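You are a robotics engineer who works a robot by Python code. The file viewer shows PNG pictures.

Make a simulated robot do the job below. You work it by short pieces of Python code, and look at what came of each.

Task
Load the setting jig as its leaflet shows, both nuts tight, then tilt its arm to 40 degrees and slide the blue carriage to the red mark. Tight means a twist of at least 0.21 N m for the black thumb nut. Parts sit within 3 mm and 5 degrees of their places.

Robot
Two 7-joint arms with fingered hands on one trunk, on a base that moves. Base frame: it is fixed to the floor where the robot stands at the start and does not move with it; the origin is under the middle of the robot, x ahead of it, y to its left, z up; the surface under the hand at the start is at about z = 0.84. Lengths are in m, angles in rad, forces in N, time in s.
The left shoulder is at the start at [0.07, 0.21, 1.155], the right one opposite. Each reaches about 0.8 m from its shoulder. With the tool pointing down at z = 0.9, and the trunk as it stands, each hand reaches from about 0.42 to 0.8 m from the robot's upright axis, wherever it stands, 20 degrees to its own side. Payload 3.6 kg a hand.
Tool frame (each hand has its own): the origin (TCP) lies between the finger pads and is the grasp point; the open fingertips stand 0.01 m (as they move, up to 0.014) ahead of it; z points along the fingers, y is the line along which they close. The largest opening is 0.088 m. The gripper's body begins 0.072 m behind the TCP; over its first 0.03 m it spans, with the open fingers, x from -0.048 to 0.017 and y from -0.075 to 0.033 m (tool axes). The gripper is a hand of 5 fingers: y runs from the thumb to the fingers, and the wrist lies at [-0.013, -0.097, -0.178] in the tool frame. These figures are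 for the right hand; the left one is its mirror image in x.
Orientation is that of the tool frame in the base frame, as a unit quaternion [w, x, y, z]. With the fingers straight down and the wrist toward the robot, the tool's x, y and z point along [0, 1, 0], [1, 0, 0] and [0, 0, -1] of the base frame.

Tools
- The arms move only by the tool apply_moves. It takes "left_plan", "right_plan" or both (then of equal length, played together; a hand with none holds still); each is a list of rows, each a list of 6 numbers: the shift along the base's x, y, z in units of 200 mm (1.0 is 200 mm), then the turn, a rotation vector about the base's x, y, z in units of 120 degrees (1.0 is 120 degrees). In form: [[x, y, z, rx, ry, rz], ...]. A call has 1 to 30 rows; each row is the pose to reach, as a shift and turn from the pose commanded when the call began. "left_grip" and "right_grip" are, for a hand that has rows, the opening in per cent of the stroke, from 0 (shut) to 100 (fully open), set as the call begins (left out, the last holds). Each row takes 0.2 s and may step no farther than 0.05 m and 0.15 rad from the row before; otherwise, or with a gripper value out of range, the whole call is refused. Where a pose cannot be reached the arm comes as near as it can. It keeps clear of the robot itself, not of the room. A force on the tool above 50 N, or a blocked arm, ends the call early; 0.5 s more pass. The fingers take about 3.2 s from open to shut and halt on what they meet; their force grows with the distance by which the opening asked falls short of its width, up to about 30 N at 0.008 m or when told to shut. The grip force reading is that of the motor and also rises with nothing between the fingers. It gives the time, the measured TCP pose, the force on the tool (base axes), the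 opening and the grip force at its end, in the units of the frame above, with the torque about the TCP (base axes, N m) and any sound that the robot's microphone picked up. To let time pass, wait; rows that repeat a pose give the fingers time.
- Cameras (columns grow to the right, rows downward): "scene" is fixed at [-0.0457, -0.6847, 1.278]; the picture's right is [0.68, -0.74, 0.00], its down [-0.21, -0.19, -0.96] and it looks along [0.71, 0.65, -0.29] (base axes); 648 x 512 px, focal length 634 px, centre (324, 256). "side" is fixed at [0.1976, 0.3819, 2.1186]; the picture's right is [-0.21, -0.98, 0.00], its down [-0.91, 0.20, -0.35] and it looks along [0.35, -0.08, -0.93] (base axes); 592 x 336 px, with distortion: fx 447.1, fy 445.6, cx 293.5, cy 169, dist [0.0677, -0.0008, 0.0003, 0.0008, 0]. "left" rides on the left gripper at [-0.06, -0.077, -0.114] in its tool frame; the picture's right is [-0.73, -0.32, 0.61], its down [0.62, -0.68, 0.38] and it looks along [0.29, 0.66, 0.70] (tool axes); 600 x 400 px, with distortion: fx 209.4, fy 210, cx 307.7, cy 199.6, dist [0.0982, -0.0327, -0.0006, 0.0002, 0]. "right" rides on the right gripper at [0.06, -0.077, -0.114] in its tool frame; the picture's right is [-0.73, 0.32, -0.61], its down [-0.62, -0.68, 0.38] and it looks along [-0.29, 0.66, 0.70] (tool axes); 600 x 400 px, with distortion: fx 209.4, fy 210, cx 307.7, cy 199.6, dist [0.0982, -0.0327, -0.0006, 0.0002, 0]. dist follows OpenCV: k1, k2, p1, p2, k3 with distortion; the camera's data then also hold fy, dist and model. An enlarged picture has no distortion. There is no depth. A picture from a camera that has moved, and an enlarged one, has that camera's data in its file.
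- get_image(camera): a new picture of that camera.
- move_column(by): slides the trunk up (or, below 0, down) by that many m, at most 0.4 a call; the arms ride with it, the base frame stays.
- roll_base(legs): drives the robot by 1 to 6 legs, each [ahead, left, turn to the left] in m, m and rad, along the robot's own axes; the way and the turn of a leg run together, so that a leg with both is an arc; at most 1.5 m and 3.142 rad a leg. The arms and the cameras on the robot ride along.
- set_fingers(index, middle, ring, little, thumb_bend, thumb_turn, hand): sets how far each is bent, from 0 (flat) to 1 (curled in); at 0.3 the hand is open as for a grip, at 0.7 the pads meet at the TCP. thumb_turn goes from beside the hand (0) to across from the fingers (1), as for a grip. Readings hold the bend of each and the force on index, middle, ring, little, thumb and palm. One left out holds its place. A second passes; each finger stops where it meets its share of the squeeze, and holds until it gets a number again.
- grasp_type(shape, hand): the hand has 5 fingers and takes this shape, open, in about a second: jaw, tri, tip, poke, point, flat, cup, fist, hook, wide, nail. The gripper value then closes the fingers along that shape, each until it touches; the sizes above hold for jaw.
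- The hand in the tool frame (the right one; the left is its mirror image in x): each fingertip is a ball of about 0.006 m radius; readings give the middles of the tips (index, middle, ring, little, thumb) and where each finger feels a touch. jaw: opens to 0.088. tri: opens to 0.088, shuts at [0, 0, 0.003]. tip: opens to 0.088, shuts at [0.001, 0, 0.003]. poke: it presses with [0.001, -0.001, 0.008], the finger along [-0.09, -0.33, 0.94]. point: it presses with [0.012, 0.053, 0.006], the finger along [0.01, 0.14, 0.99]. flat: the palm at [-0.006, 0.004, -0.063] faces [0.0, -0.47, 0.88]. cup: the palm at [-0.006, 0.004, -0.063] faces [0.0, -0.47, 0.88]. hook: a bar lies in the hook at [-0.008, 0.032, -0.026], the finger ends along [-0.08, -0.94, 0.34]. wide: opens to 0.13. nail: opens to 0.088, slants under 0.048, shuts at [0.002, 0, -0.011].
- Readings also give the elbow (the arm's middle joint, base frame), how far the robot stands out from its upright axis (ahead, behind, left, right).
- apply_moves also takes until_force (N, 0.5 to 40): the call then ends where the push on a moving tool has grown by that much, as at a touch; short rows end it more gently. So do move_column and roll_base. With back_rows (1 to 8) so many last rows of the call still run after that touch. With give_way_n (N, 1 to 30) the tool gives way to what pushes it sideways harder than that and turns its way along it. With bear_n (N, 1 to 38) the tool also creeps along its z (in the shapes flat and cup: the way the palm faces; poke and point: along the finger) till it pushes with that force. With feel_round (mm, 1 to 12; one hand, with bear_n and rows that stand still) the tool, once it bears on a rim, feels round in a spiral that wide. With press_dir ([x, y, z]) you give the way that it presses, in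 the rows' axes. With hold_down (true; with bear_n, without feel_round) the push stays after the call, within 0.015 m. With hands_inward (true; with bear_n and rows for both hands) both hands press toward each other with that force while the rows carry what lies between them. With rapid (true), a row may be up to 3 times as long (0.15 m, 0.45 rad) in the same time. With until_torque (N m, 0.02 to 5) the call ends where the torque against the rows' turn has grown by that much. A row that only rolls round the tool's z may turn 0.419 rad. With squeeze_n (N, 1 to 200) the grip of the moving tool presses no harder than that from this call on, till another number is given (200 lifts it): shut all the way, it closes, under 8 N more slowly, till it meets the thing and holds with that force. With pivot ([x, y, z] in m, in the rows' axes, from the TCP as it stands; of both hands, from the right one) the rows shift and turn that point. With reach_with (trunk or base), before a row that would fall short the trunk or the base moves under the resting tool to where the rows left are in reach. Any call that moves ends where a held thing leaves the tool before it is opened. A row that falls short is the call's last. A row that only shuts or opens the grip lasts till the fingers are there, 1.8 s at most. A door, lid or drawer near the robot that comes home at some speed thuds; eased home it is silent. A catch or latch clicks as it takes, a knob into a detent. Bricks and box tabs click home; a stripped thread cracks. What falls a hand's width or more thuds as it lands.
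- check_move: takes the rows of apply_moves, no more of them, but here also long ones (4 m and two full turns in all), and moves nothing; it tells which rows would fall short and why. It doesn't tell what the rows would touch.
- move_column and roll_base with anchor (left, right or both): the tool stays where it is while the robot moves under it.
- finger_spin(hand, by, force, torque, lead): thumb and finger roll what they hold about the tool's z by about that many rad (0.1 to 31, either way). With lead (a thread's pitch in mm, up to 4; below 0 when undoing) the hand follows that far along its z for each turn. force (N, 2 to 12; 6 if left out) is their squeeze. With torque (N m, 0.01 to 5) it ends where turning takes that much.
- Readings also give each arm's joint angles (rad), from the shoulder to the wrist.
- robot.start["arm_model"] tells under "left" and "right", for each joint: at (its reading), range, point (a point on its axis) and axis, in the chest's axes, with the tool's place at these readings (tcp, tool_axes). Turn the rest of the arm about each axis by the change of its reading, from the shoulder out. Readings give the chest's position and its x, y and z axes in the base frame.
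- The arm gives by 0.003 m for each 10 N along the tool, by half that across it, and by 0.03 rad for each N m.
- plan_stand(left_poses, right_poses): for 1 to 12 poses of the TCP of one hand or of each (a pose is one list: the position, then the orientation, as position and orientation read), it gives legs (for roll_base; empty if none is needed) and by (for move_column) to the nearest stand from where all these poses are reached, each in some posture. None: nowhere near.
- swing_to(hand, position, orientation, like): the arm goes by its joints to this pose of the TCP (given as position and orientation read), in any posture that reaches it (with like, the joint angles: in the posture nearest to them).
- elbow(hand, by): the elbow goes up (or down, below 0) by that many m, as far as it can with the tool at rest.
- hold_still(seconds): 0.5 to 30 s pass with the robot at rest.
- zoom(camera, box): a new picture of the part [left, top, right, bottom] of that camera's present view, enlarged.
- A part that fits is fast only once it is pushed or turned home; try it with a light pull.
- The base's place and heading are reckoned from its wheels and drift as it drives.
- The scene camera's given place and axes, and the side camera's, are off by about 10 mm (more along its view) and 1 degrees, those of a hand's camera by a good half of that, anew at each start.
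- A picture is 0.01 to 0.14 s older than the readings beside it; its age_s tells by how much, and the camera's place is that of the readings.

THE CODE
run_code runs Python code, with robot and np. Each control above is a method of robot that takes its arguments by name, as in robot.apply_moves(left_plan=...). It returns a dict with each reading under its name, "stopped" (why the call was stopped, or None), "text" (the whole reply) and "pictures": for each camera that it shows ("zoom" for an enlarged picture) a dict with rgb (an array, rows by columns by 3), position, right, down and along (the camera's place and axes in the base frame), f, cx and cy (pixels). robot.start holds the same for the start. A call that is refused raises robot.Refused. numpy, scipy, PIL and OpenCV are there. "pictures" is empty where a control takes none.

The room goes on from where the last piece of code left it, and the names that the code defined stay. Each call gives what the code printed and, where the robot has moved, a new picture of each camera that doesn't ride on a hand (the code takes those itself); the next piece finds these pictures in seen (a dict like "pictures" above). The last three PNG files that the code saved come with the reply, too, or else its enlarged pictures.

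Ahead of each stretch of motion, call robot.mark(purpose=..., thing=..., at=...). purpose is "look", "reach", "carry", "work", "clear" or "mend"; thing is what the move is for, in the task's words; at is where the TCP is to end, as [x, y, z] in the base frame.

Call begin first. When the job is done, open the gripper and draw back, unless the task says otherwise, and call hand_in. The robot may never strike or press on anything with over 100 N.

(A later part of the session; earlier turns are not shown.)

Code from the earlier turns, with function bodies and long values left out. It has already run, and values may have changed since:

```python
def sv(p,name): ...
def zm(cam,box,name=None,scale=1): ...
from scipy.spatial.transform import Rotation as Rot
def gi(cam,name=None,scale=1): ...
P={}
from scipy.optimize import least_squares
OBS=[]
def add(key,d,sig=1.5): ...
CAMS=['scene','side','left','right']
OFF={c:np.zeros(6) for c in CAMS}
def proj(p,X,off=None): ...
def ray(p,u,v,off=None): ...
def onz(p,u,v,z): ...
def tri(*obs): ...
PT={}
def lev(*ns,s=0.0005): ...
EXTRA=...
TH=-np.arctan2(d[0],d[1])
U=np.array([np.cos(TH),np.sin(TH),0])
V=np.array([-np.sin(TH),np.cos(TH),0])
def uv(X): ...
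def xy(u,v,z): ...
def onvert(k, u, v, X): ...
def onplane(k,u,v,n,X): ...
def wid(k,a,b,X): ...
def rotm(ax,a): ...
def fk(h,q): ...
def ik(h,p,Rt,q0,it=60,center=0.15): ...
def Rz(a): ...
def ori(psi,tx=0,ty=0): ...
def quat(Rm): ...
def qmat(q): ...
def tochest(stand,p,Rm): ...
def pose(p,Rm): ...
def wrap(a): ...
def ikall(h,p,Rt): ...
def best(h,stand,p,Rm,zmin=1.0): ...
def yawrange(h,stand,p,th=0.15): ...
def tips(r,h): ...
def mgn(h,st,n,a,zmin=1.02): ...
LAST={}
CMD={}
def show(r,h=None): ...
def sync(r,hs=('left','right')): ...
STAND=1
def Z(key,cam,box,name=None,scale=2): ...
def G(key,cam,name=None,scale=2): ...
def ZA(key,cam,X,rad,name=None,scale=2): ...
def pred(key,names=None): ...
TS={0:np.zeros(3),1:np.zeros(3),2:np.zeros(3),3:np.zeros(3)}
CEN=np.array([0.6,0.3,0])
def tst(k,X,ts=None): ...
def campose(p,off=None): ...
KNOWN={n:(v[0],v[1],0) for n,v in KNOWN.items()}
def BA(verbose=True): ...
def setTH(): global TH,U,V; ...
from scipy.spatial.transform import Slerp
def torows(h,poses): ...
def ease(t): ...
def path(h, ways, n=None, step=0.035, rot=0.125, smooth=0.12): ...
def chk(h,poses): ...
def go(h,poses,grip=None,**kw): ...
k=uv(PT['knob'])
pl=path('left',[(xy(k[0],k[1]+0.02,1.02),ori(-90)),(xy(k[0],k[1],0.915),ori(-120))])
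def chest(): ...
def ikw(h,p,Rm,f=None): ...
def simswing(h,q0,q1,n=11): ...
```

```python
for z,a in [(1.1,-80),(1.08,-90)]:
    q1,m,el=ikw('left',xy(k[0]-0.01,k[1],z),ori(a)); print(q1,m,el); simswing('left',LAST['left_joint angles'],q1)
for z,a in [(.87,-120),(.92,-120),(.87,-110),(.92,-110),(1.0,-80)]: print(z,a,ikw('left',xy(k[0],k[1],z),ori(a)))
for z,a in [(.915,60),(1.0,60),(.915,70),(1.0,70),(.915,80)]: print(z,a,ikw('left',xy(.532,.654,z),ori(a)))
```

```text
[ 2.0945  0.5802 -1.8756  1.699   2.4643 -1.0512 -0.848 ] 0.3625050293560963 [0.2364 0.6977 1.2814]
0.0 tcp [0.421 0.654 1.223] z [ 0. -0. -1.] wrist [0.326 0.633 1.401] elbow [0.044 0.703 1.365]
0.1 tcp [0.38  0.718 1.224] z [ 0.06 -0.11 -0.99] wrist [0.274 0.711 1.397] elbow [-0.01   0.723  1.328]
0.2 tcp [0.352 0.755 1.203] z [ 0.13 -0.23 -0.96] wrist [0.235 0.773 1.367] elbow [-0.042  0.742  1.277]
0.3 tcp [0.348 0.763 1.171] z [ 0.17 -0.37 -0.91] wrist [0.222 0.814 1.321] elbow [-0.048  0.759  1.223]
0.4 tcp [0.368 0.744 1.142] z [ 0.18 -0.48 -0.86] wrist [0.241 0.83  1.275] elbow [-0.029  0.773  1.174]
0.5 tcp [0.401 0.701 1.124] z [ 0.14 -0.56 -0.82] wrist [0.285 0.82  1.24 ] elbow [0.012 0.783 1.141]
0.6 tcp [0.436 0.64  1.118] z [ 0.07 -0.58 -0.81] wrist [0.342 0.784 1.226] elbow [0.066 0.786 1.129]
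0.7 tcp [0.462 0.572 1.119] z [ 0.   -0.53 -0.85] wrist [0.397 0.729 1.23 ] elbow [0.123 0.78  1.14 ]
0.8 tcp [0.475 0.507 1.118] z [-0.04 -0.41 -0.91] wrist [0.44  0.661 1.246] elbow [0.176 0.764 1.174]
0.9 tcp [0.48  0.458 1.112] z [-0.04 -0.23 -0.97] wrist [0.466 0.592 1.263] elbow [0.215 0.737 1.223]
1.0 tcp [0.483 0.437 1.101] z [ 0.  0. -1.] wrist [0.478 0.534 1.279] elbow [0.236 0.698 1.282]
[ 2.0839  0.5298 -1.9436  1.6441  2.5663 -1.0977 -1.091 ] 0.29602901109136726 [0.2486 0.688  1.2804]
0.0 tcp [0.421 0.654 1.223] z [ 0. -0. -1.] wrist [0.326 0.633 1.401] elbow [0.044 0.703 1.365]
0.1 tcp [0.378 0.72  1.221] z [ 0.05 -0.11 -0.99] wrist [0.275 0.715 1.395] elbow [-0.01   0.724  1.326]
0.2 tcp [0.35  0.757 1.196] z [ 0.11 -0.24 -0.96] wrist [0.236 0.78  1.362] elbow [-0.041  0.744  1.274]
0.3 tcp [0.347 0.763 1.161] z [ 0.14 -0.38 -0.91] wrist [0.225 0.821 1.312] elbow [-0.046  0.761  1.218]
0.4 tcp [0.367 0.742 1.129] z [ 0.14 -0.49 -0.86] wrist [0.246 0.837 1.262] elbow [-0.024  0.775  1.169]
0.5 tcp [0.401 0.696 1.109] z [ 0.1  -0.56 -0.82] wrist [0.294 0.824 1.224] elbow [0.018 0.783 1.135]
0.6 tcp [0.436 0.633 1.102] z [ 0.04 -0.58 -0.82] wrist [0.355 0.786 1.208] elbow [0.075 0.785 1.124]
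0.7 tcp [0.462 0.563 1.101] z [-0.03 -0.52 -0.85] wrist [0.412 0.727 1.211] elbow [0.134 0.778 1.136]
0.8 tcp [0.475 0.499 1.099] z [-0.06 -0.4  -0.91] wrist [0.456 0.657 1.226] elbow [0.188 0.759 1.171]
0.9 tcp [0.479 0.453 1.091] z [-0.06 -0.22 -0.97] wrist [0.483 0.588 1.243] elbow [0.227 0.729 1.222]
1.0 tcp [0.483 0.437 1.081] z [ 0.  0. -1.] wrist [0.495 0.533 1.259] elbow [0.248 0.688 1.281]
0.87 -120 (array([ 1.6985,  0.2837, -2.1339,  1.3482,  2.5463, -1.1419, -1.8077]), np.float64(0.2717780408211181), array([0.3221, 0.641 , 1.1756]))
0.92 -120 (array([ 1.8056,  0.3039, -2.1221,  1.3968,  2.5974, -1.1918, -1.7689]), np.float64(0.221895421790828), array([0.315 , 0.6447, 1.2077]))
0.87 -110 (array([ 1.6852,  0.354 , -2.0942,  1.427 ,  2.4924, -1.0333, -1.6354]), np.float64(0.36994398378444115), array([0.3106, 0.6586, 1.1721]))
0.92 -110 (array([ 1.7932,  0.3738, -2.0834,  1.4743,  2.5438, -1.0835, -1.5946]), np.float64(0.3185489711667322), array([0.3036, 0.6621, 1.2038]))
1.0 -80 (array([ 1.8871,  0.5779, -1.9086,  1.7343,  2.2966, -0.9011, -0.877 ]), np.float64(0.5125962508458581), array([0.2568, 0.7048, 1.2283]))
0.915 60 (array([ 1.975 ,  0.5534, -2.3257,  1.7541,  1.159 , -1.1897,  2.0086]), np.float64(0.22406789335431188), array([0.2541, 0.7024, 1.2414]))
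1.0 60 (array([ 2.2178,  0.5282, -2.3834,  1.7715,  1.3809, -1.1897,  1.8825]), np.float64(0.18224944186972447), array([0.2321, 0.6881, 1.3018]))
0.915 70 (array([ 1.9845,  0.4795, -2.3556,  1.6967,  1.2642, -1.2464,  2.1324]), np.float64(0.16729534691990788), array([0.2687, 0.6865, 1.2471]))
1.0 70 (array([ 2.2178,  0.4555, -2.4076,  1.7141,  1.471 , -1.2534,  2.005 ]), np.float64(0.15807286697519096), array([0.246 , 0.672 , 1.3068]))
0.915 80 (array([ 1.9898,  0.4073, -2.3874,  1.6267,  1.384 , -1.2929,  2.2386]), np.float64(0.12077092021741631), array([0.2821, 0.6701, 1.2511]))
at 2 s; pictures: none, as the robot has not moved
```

```python
fl=lambda a:[float(x) for x in a]
pp=xy(k[0]-0.01,k[1],1.09); q1,m,el=ikw('left',pp,ori(-85))
robot.mark(purpose='reach',thing='blue plate',at=fl(xy(k[0],k[1],0.871)))
r=robot.swing_to(hand='left',position=fl(pp),orientation=fl(quat(ori(-85))),like=fl(q1)); show(r); sync(r)
pl=path('left',[(xy(k[0],k[1],0.91),ori(-120))]); print(len(pl))
chk('left',pl+[(xy(k[0],k[1],0.87),ori(-120)),(xy(k[0],k[1],0.92),ori(-120)),(xy(k[0],k[1]+.02,1.0),ori(-80)),(xy(.51,.53,1.0),ori(0)),(xy(.532,.62,1.0),ori(59)),(xy(.532,.654,.99),ori(60)),(xy(.532,.654,.915),ori(60))])
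```

```text
t 6.6 stopped: None
left uvz [0.4826 0.4368 1.0898] psi -85.0 z [-0.002  -0.0004 -1.    ] F [-0.5 -0.4  0.8] T [ 0.02 -0.01  0.03] gap 0.0877 gf 0.0 [0.0, 0.0, 0.0, 0.0, 0.1, 0.1]
  q [1.998, 0.583, -1.785, 1.686, 2.414, -1.117, -0.894]
right uvz [0.5818 0.2502 1.2242] psi 20.2 z [-0.0018  0.0009 -1.    ] F [-0.4 -0.6 -0.7] T [-0.02  0.04  0.01] gap 0.0877 gf 0.0 [0.0, 0.1, 0.1, 0.0, 0.0, 0.1]
  q [-0.269, 2.47, 0.74, 1.892, 1.974, -1.089, 0.906]
8
every row is in reach
left fingertips at the last pose, as now bent (base frame): [[0.724, 0.52, 0.913], [0.715, 0.531, 0.912], [0.705, 0.541, 0.915], [0.694, 0.549, 0.931], [0.65, 0.454, 0.914]]
at 7 s; pictures: scene, side
```

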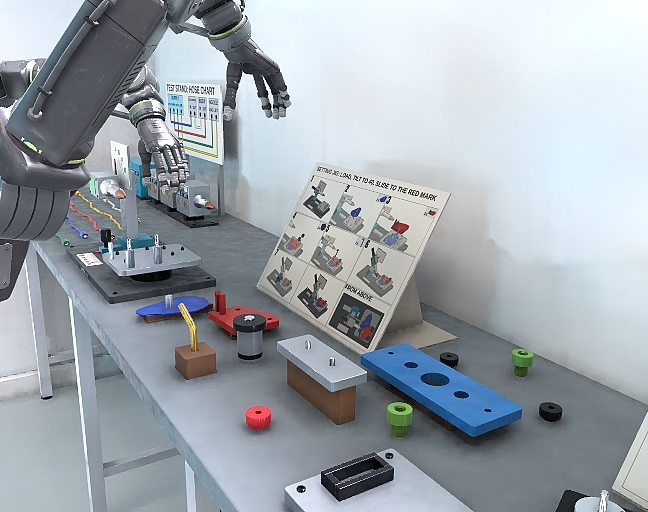

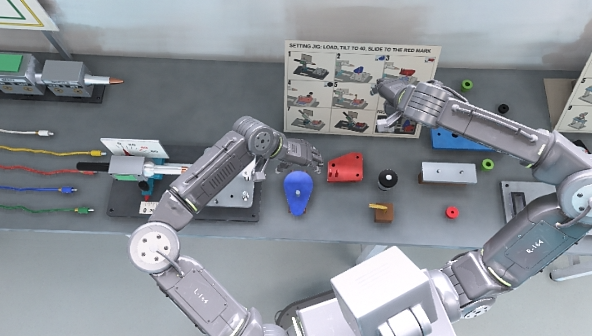

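```python
ZA('l2_tab','left',xy(.5,.58,.9),.09,'z1.png'); pred('l2_tab')
ZA('l2_blue','left',xy(.5,.42,.87),.09,'z2.png'); pred('l2_blue')
ZA('c2_hand','scene',np.array(LAST['left_position'])+[0,0,.02],.06,'z3.png'); print(proj('c2_hand',tips(LAST,'left')))
```

```text
Traceback (most recent call last):
  File "code28", line 2, in <module>
    ZA('l2_tab','left',xy(.5,.58,.9),.09,'z1.png'); pred('l2_tab')
    ~~^^^^^^^^^^^^^^^^^^^^^^^^^^^^^^^^^^^^^^^^^^^^
  File "code23", line 14, in ZA
    return Z(key,cam,[int(round(b)) for b in box],name,scale)
  File "code23", line 6, in Z
    p=zm(cam,box,name,scale); p=dict(p); p['cam']=cam; p['scale']=scale; p['stand']=STAND; P[key]=p; return p
  File "code2", line 2, in zm
    r=robot.zoom(camera=cam,box=box); p=r['pictures']['zoom']
Refused: 449 is not a number from 0 to 400
at 7 s; pictures: none, as the robot has not moved
```

```python
G('l2','left','z1.png'); pred('l2')
ZA('l2_blue','left',xy(.5,.42,.87),.09,'z2.png'); pred('l2_blue')
ZA('c2_hand','scene',np.array(LAST['left_position'])+[0,0,.02],.06,'z3.png'); print(proj('c2_hand',tips(LAST,'left')))
```

```text
l2 {'J_nr': (1096, 789), 'b1': (524, 350), 'b2': (520, 329), 'b4': (512, 291), 'b5': (510, 275), 'cyl': (619, 345), 'g1': (448, 373), 'g2': (552, 261), 'hF': (610, 459), 'hN': (652, 431), 'hT': (651, 507), 'knob': (798, 574), 'leafR': (545, 383), 'nut1': (489, 385), 'nut2': (479, 316), 'p_lf': (752, 796), 'p_lm': (460, 47), 'rnut': (650, 238), 's1': (579, 227), 's2': (634, 172), 'ri0': (314, 15), 'rm0': (316, 18), 'rr0': (311, 15), 'leafL': (616, 756)}
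l2_blue {'hF': (112, 114), 'hN': (237, 29), 'hT': (236, 256), 'knob': (661, 444)}
[[ 783.2131  761.7533]
 [ 910.0768  764.1811]
 [1020.0443  724.5278]
 [1110.9808  576.7657]
 [ 501.0551  632.0201]]
at 7 s; pictures: z1.png, z2.png, z3.png
```

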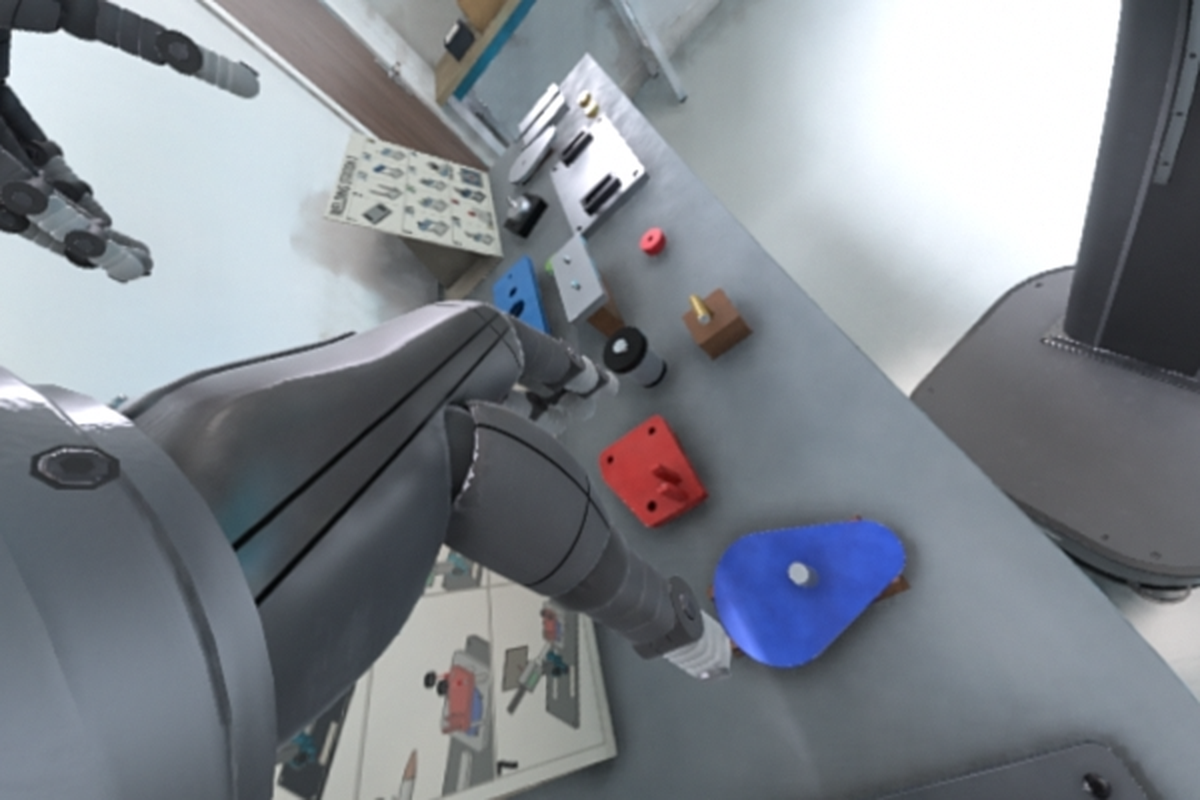

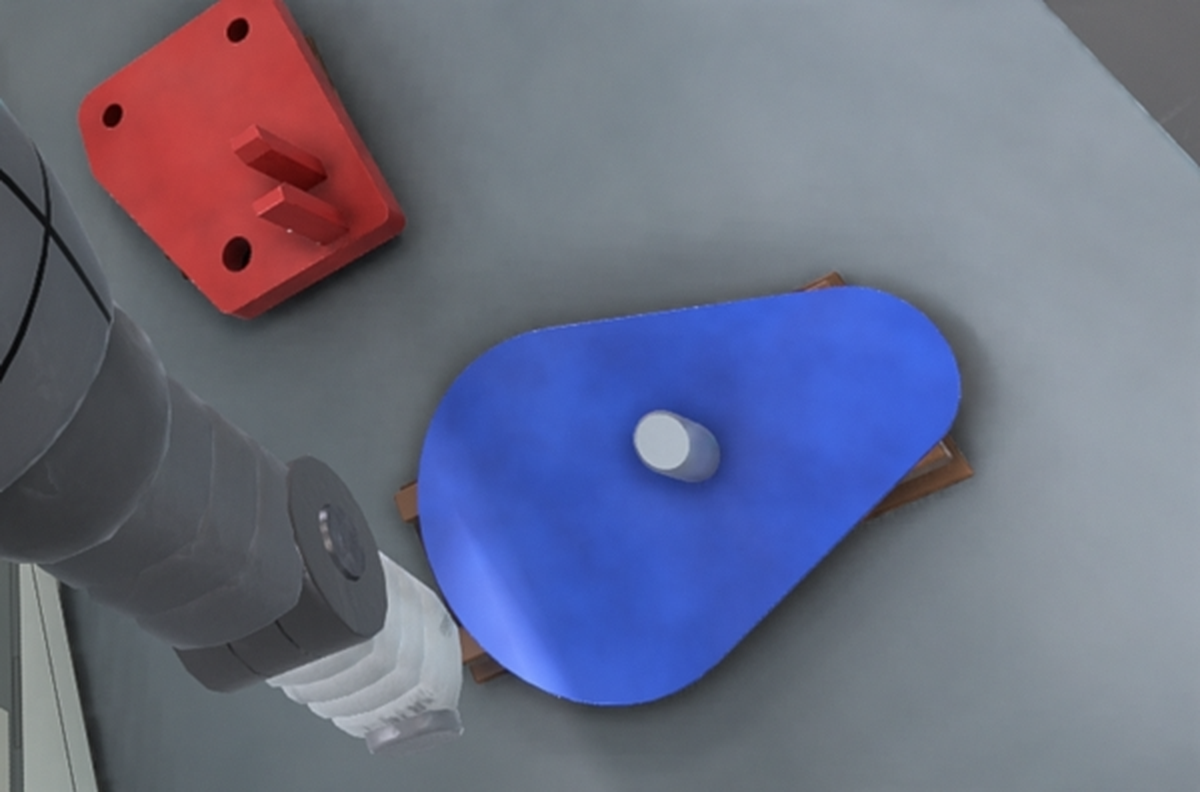

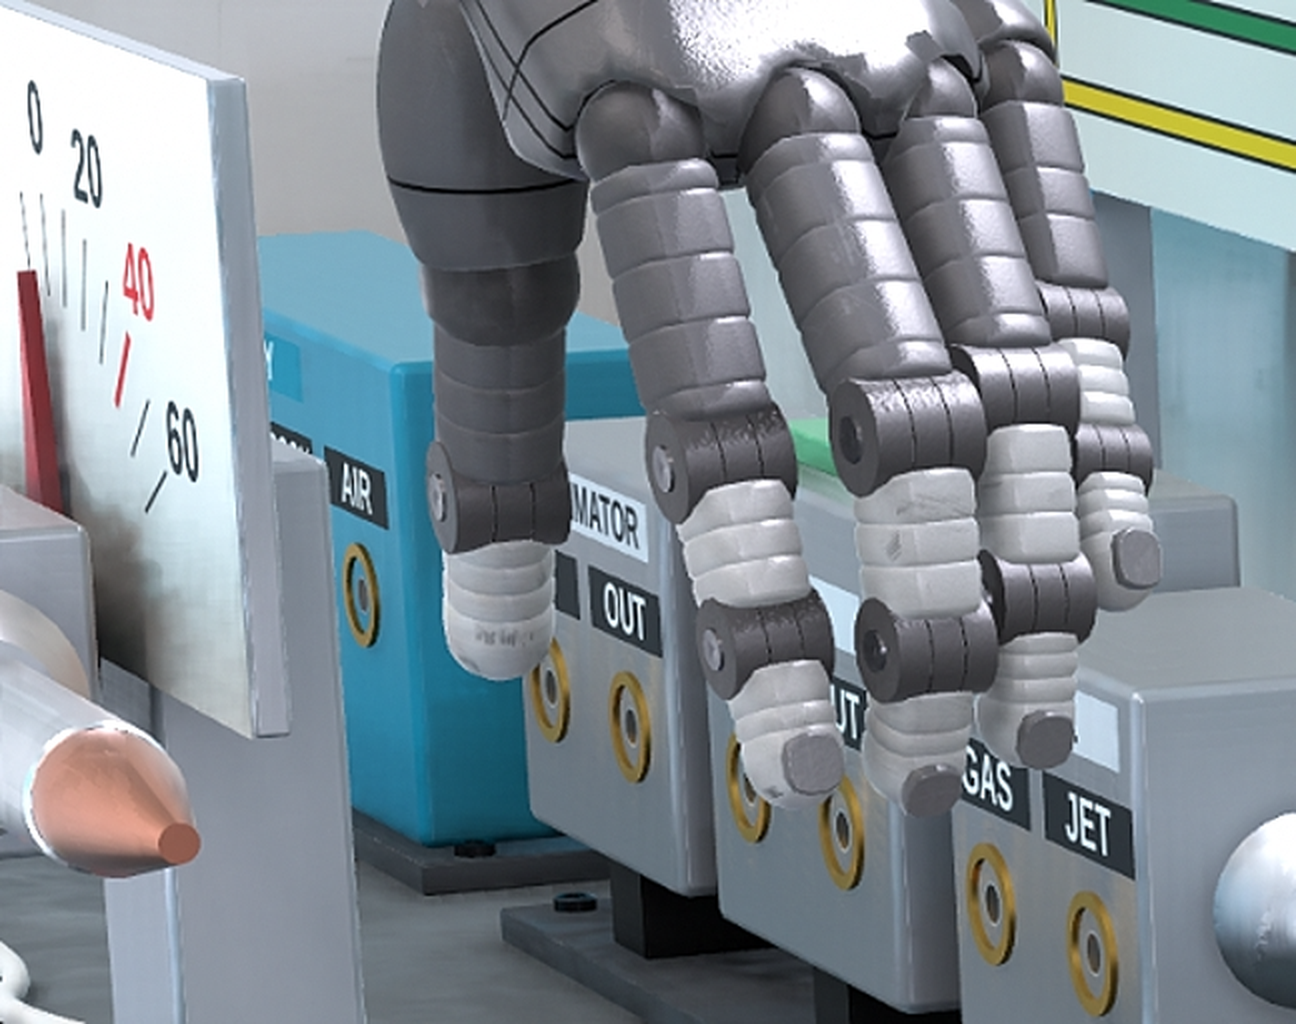

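```python
add('l2_blue',dict(hF=(113,115),hN=(238,30),hT=(236,254),knob=(661,441)))
add('l2',dict(J_nr=(1096,786),leafL=(617,756),rnut=(651,239)),1.5)
for n,x in zip(['li2','lm2','lr2','ll2','lt2'],tips(LAST,'left')): KNOWN[n]=(x,0.001,1)
add('c2_hand',dict(li2=(787,760),lm2=(915,763),lr2=(1024,722),lt2=(499,626)),4)
BA(['knob','p_top','studF'])
k=uv(PT['knob']); Rg=ori(-120); pg=PT['knob']-Rg[:,0]*0.0015+[0,0,-0.0095]
pl=path('left',[(pg+[0,0,0.04],Rg)],n=10)+[(pg+[0,0,d],Rg) for d in(0.025,0.012,0.004,0)]
r=go('left',pl,grip=38)
ZA('c3','scene',pg+[0,0,.02],.05,'z1.png'); ZA('l3','left',pg,.04,'z2.png'); print(r['left_fingertips'])
```

```text
scene [ 0.002  -0.0073 -0.0126  0.0091  0.0046 -0.0121] [0.002  0.0014 0.0025]
side [-0.0011  0.0014  0.0044  0.0038  0.0006  0.007 ] [0.003  0.0027 0.002 ]
left [-0.0069 -0.0022  0.0011  0.006   0.003  -0.005 ] [0.0006 0.0007 0.0006]
right [ 0.0041  0.0021 -0.0092  0.0013 -0.0001 -0.0095] [0.0012 0.0017 0.001 ]
TS [array([ 0.0031,  0.0053, -0.0019])] cost 48.5 373 174
[]
knob [0.4926 0.4351 0.8805] [0.0004 0.0004 0.0008]
p_top [0.6006 0.654  0.9102] [0.0007 0.0007 0.0009]
studF [0.5218 0.5824 0.9639] [0.0004 0.0005 0.0007]
t 9.8 stopped: None
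left uvz [0.4904 0.4357 0.8712] psi -120.0 z [-0.004   0.0005 -1.    ] F [-0.8 -0.3 -0.5] T [0.02 0.01 0.  ] gap 0.033 gf 0.0 [0.1, 0.0, 0.0, 0.0, 0.0, 0.0]
  q [1.532, 0.368, -1.852, 1.379, 2.271, -1.255, -1.649]
  | left joints allow a turn about the tool's z of: [0.698, -1.047]
  err mm [-1.  -0.2  0.2]
[[-0.0054, 0.0229, 0.0039], [0.0095, 0.023, 0.0033], [0.0238, 0.0241, -0.0003], [0.0361, 0.0249, -0.0102], [0.0001, -0.0235, 0.0017]]
at 10 s; pictures: scene, side, z1.png, z2.png
```

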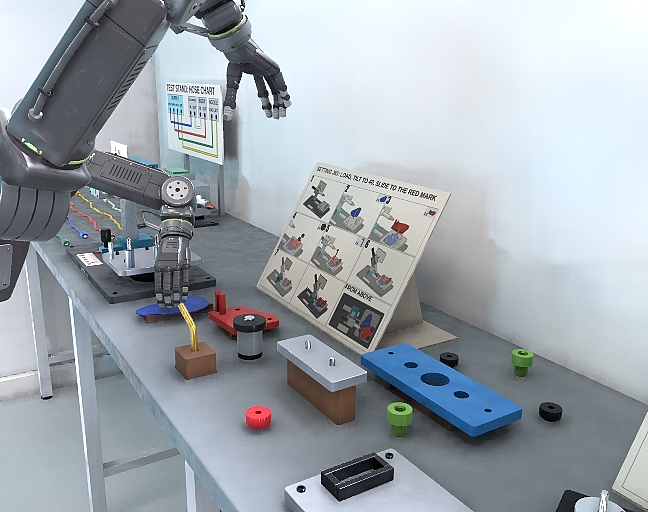

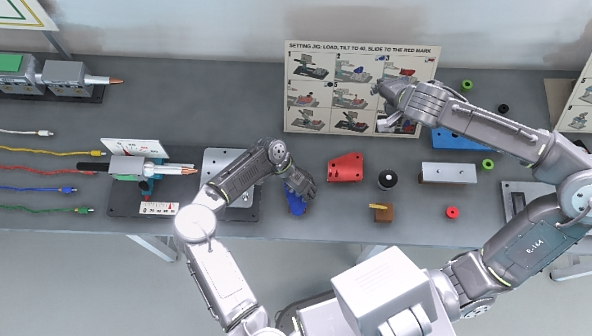

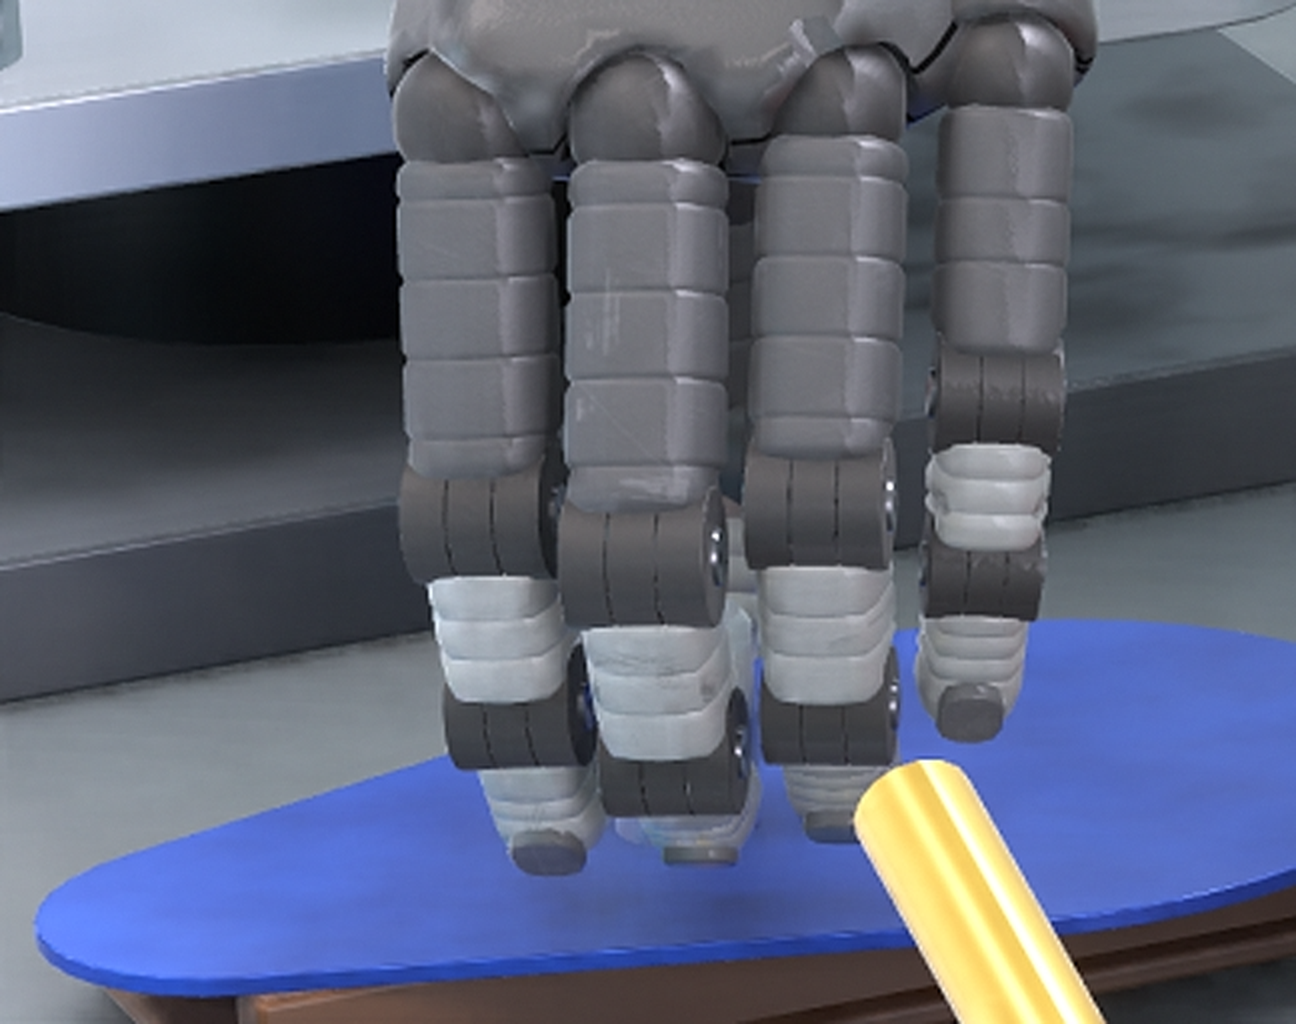

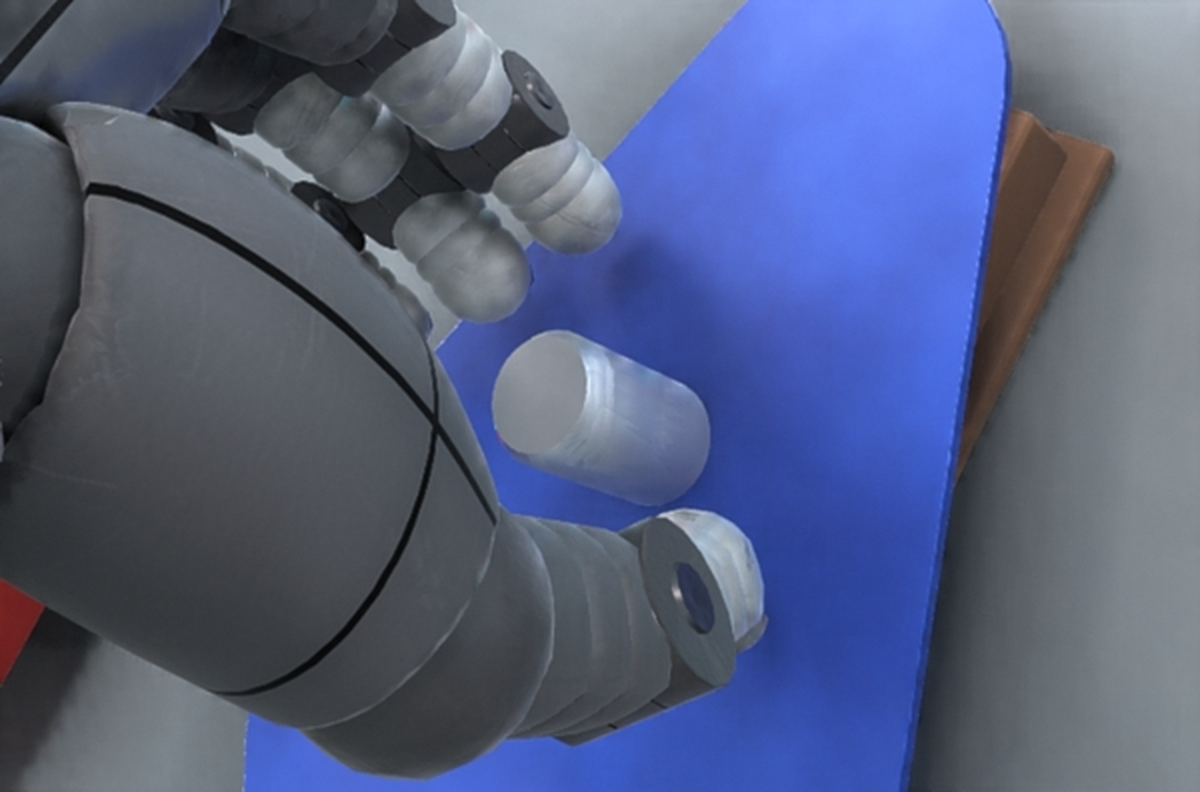

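```python
pred('l3',['knob']); print(proj('l3',tips(LAST,'left')))
add('l3',dict(knob=(541,396)),2.5)
for n,x in zip(['li3','lm3','lr3','ll3','lt3'],tips(LAST,'left')): KNOWN[n]=(x,0.0007,1)
add('l3',dict(li3=(572,205),lm3=(482,273)),4)
r=go('left',[CMD['left']],grip=0,squeeze_n=18); print(r['left_fingertips'])
ZA('l4a','left',pg,.04,'z1.png')
if r['left_finger_gap']>0.005:
    robot.mark(purpose='carry',thing='blue plate',at=fl(xy(.532,.654,.917)))
    r=go('left',[(pg+[0,0,d],Rg) for d in(0.005,0.015,0.03,0.045)])
ZA('c4','scene',pg+[0,0,.04],.07,'z2.png'); ZA('l4','left',pg+[0,0,.04],.08,'z3.png'); R4=dict(LAST)
```

```text
l3 {'knob': (538, 388)}
[[588.0665 213.3325]
 [492.3889 285.721 ]
 [385.8621 338.8829]
 [255.4645 370.4423]
 [702.9684 602.0308]]
t 12.1 stopped: stopped in row 1 (left hand): the held thing left the tool; the commanded pose is now the measured one
left uvz [0.4903 0.4359 0.8713] psi -120.0 z [-0.004   0.0005 -1.    ] F [-1.3 -0.3  0.5] T [0. 0. 0.] gap 0.0001 gf 15.9 [0.0, 0.0, 0.1, 0.0, 0.1, 0.0]
  q [1.532, 0.368, -1.854, 1.379, 2.271, -1.255, -1.649]
  | left_mean force: [-0.07, -0.08, 0.2]
  | right_mean force: [0.0, 0.15, 0.05]
  | left joints allow a turn about the tool's z of: [0.698, -1.047]
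  | stopped in row 1 (left hand): the held thing left the tool; the commanded pose is now the measured one
[[-0.0067, 0.0005, 0.0038], [0.0091, 0.002, 0.001], [0.0223, -0.0001, -0.0005], [0.0362, 0.0006, -0.0101], [0.001, -0.0015, -0.0018]]
at 12 s; pictures: scene, side, z1.png, z2.png, z3.png
```

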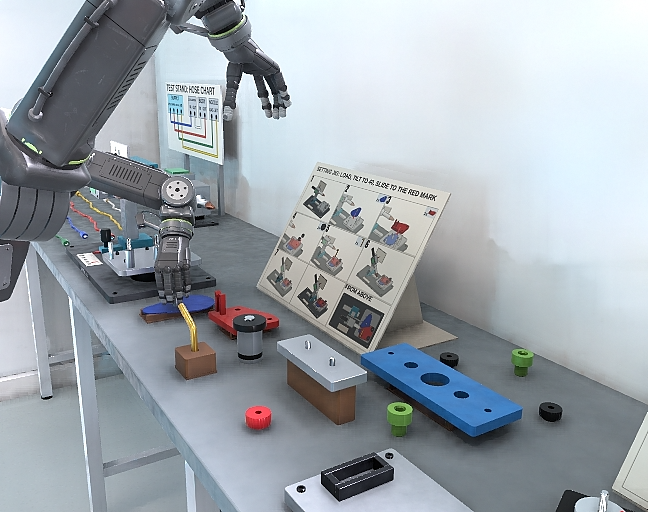

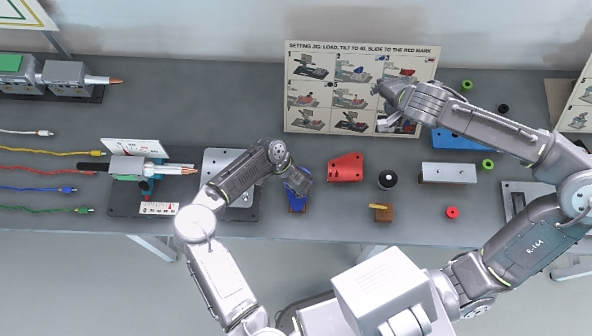

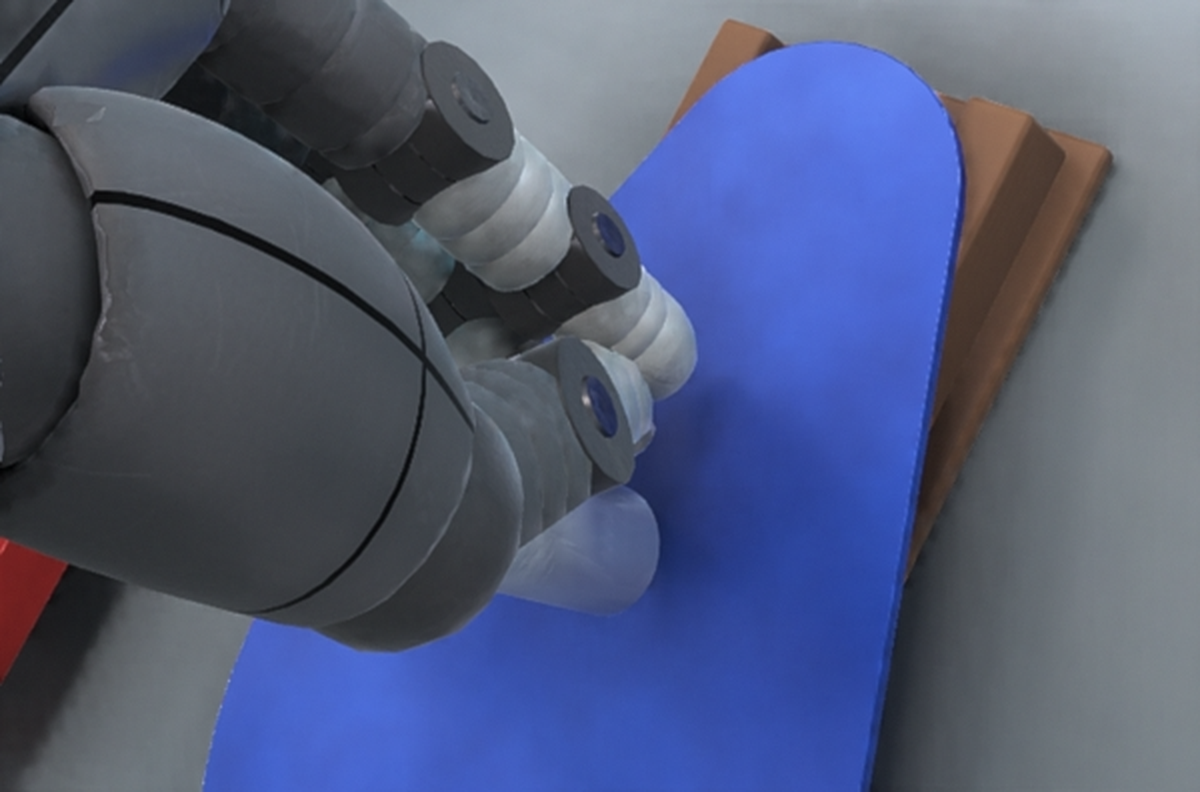

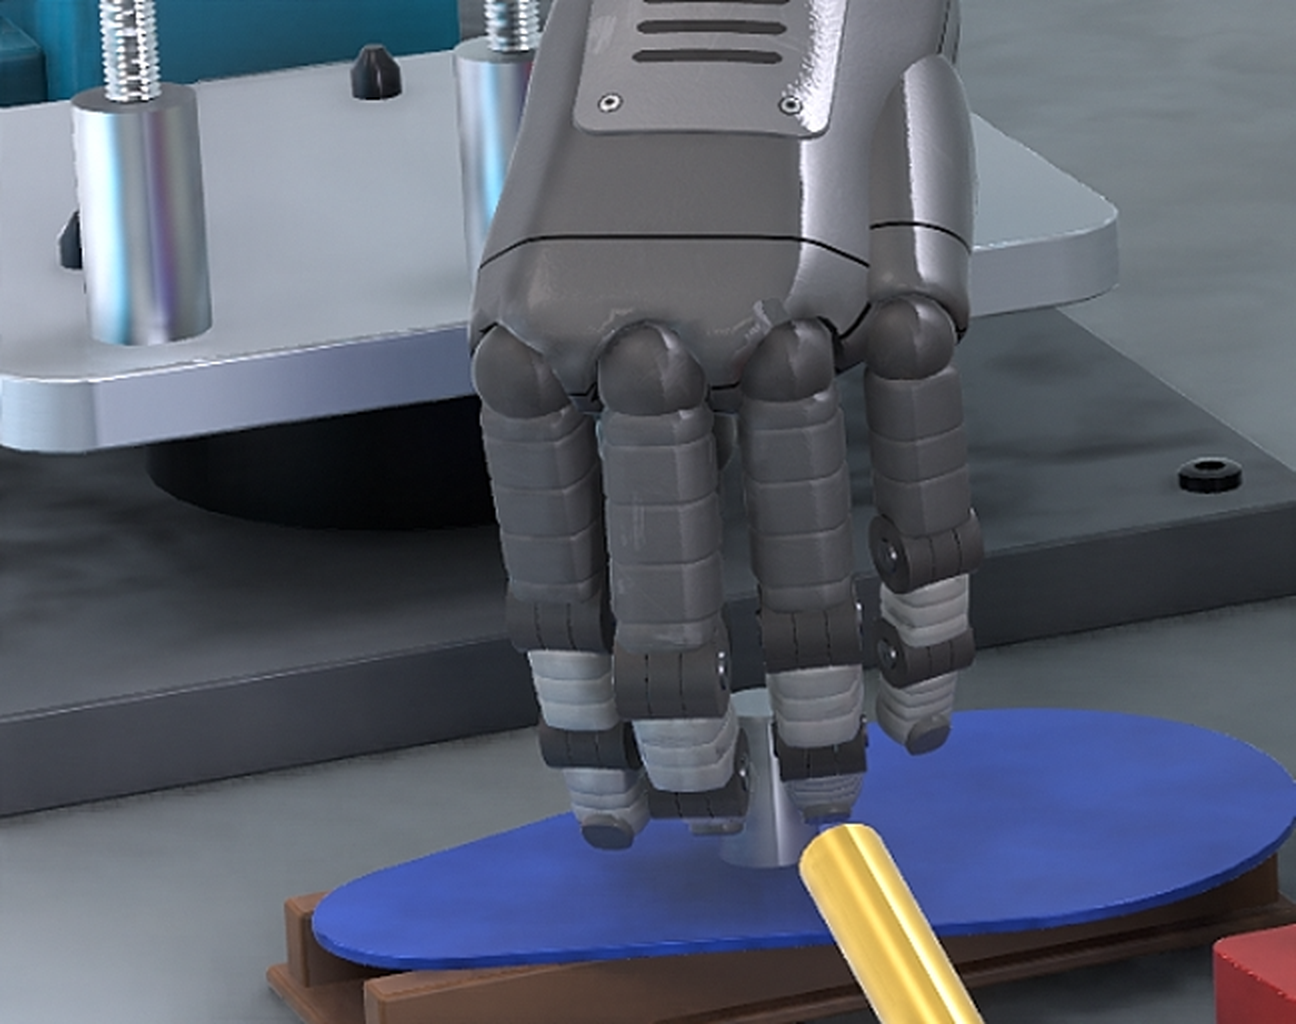

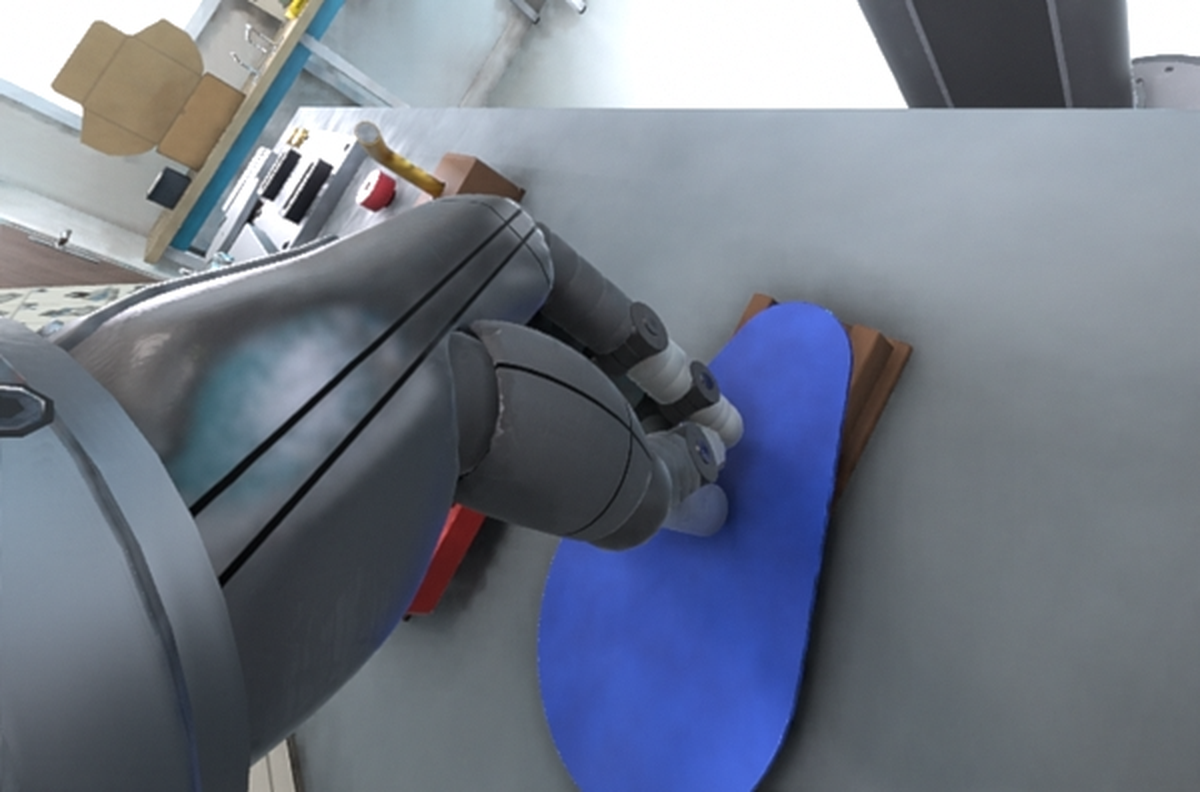

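```python
robot.mark(purpose='mend',thing='blue plate',at=fl(pg+[0,0,0.035]))
r=go('left',[(pg+[0,0,d],Rg) for d in(0.003,0.012,0.024,0.035)],grip=25)
r=robot.grasp_type(shape='tip',hand='left'); show(r,'left'); print(r['left_fingertips'],r['left_bend'])
ZA('c5','scene',pg+[0,0,.03],.07,'z1.png'); ZA('l5','left',pg+U*0.015,.06,'z2.png'); ZA('r5','right',pg+U*0.015,.07,'z3.png')
```

```text
t 13.5 stopped: None
left uvz [0.4912 0.4355 0.9049] psi -120.0 z [-0.0022 -0.0017 -1.    ] F [0.6 0.3 0.5] T [ 0.05  0.02 -0.02] gap 0.021 gf 0.1 [0.0, 0.1, 0.1, 0.1, 0.0, 0.0]
  q [1.58, 0.387, -1.813, 1.408, 2.285, -1.302, -1.604]
  | left joints allow a turn about the tool's z of: [0.524, -1.047]
  err mm [-0.2 -0.4 -1.1]
t 14.4 stopped: None
left uvz [0.4915 0.4355 0.9049] psi -120.0 z [-0.0022 -0.0017 -1.    ] F [ 0.3  0.4 -0.1] T [-0.   -0.02  0.  ] gap 0.0773 gf 0.1 [0.0, 0.0, 0.0, 0.0, 0.0, 0.1]
  q [1.58, 0.387, -1.812, 1.41, 2.285, -1.302, -1.602]
[[0.0002, 0.0493, 0.0024], [0.0063, -0.0021, -0.037], [0.0202, -0.0065, -0.0419], [0.0304, -0.0076, -0.0489], [0.0003, -0.0492, 0.0016]] [0.31, 0.91, 0.92, 0.94, 0.36, 0.98]
at 16 s; pictures: scene, side, z1.png, z2.png, z3.png
```

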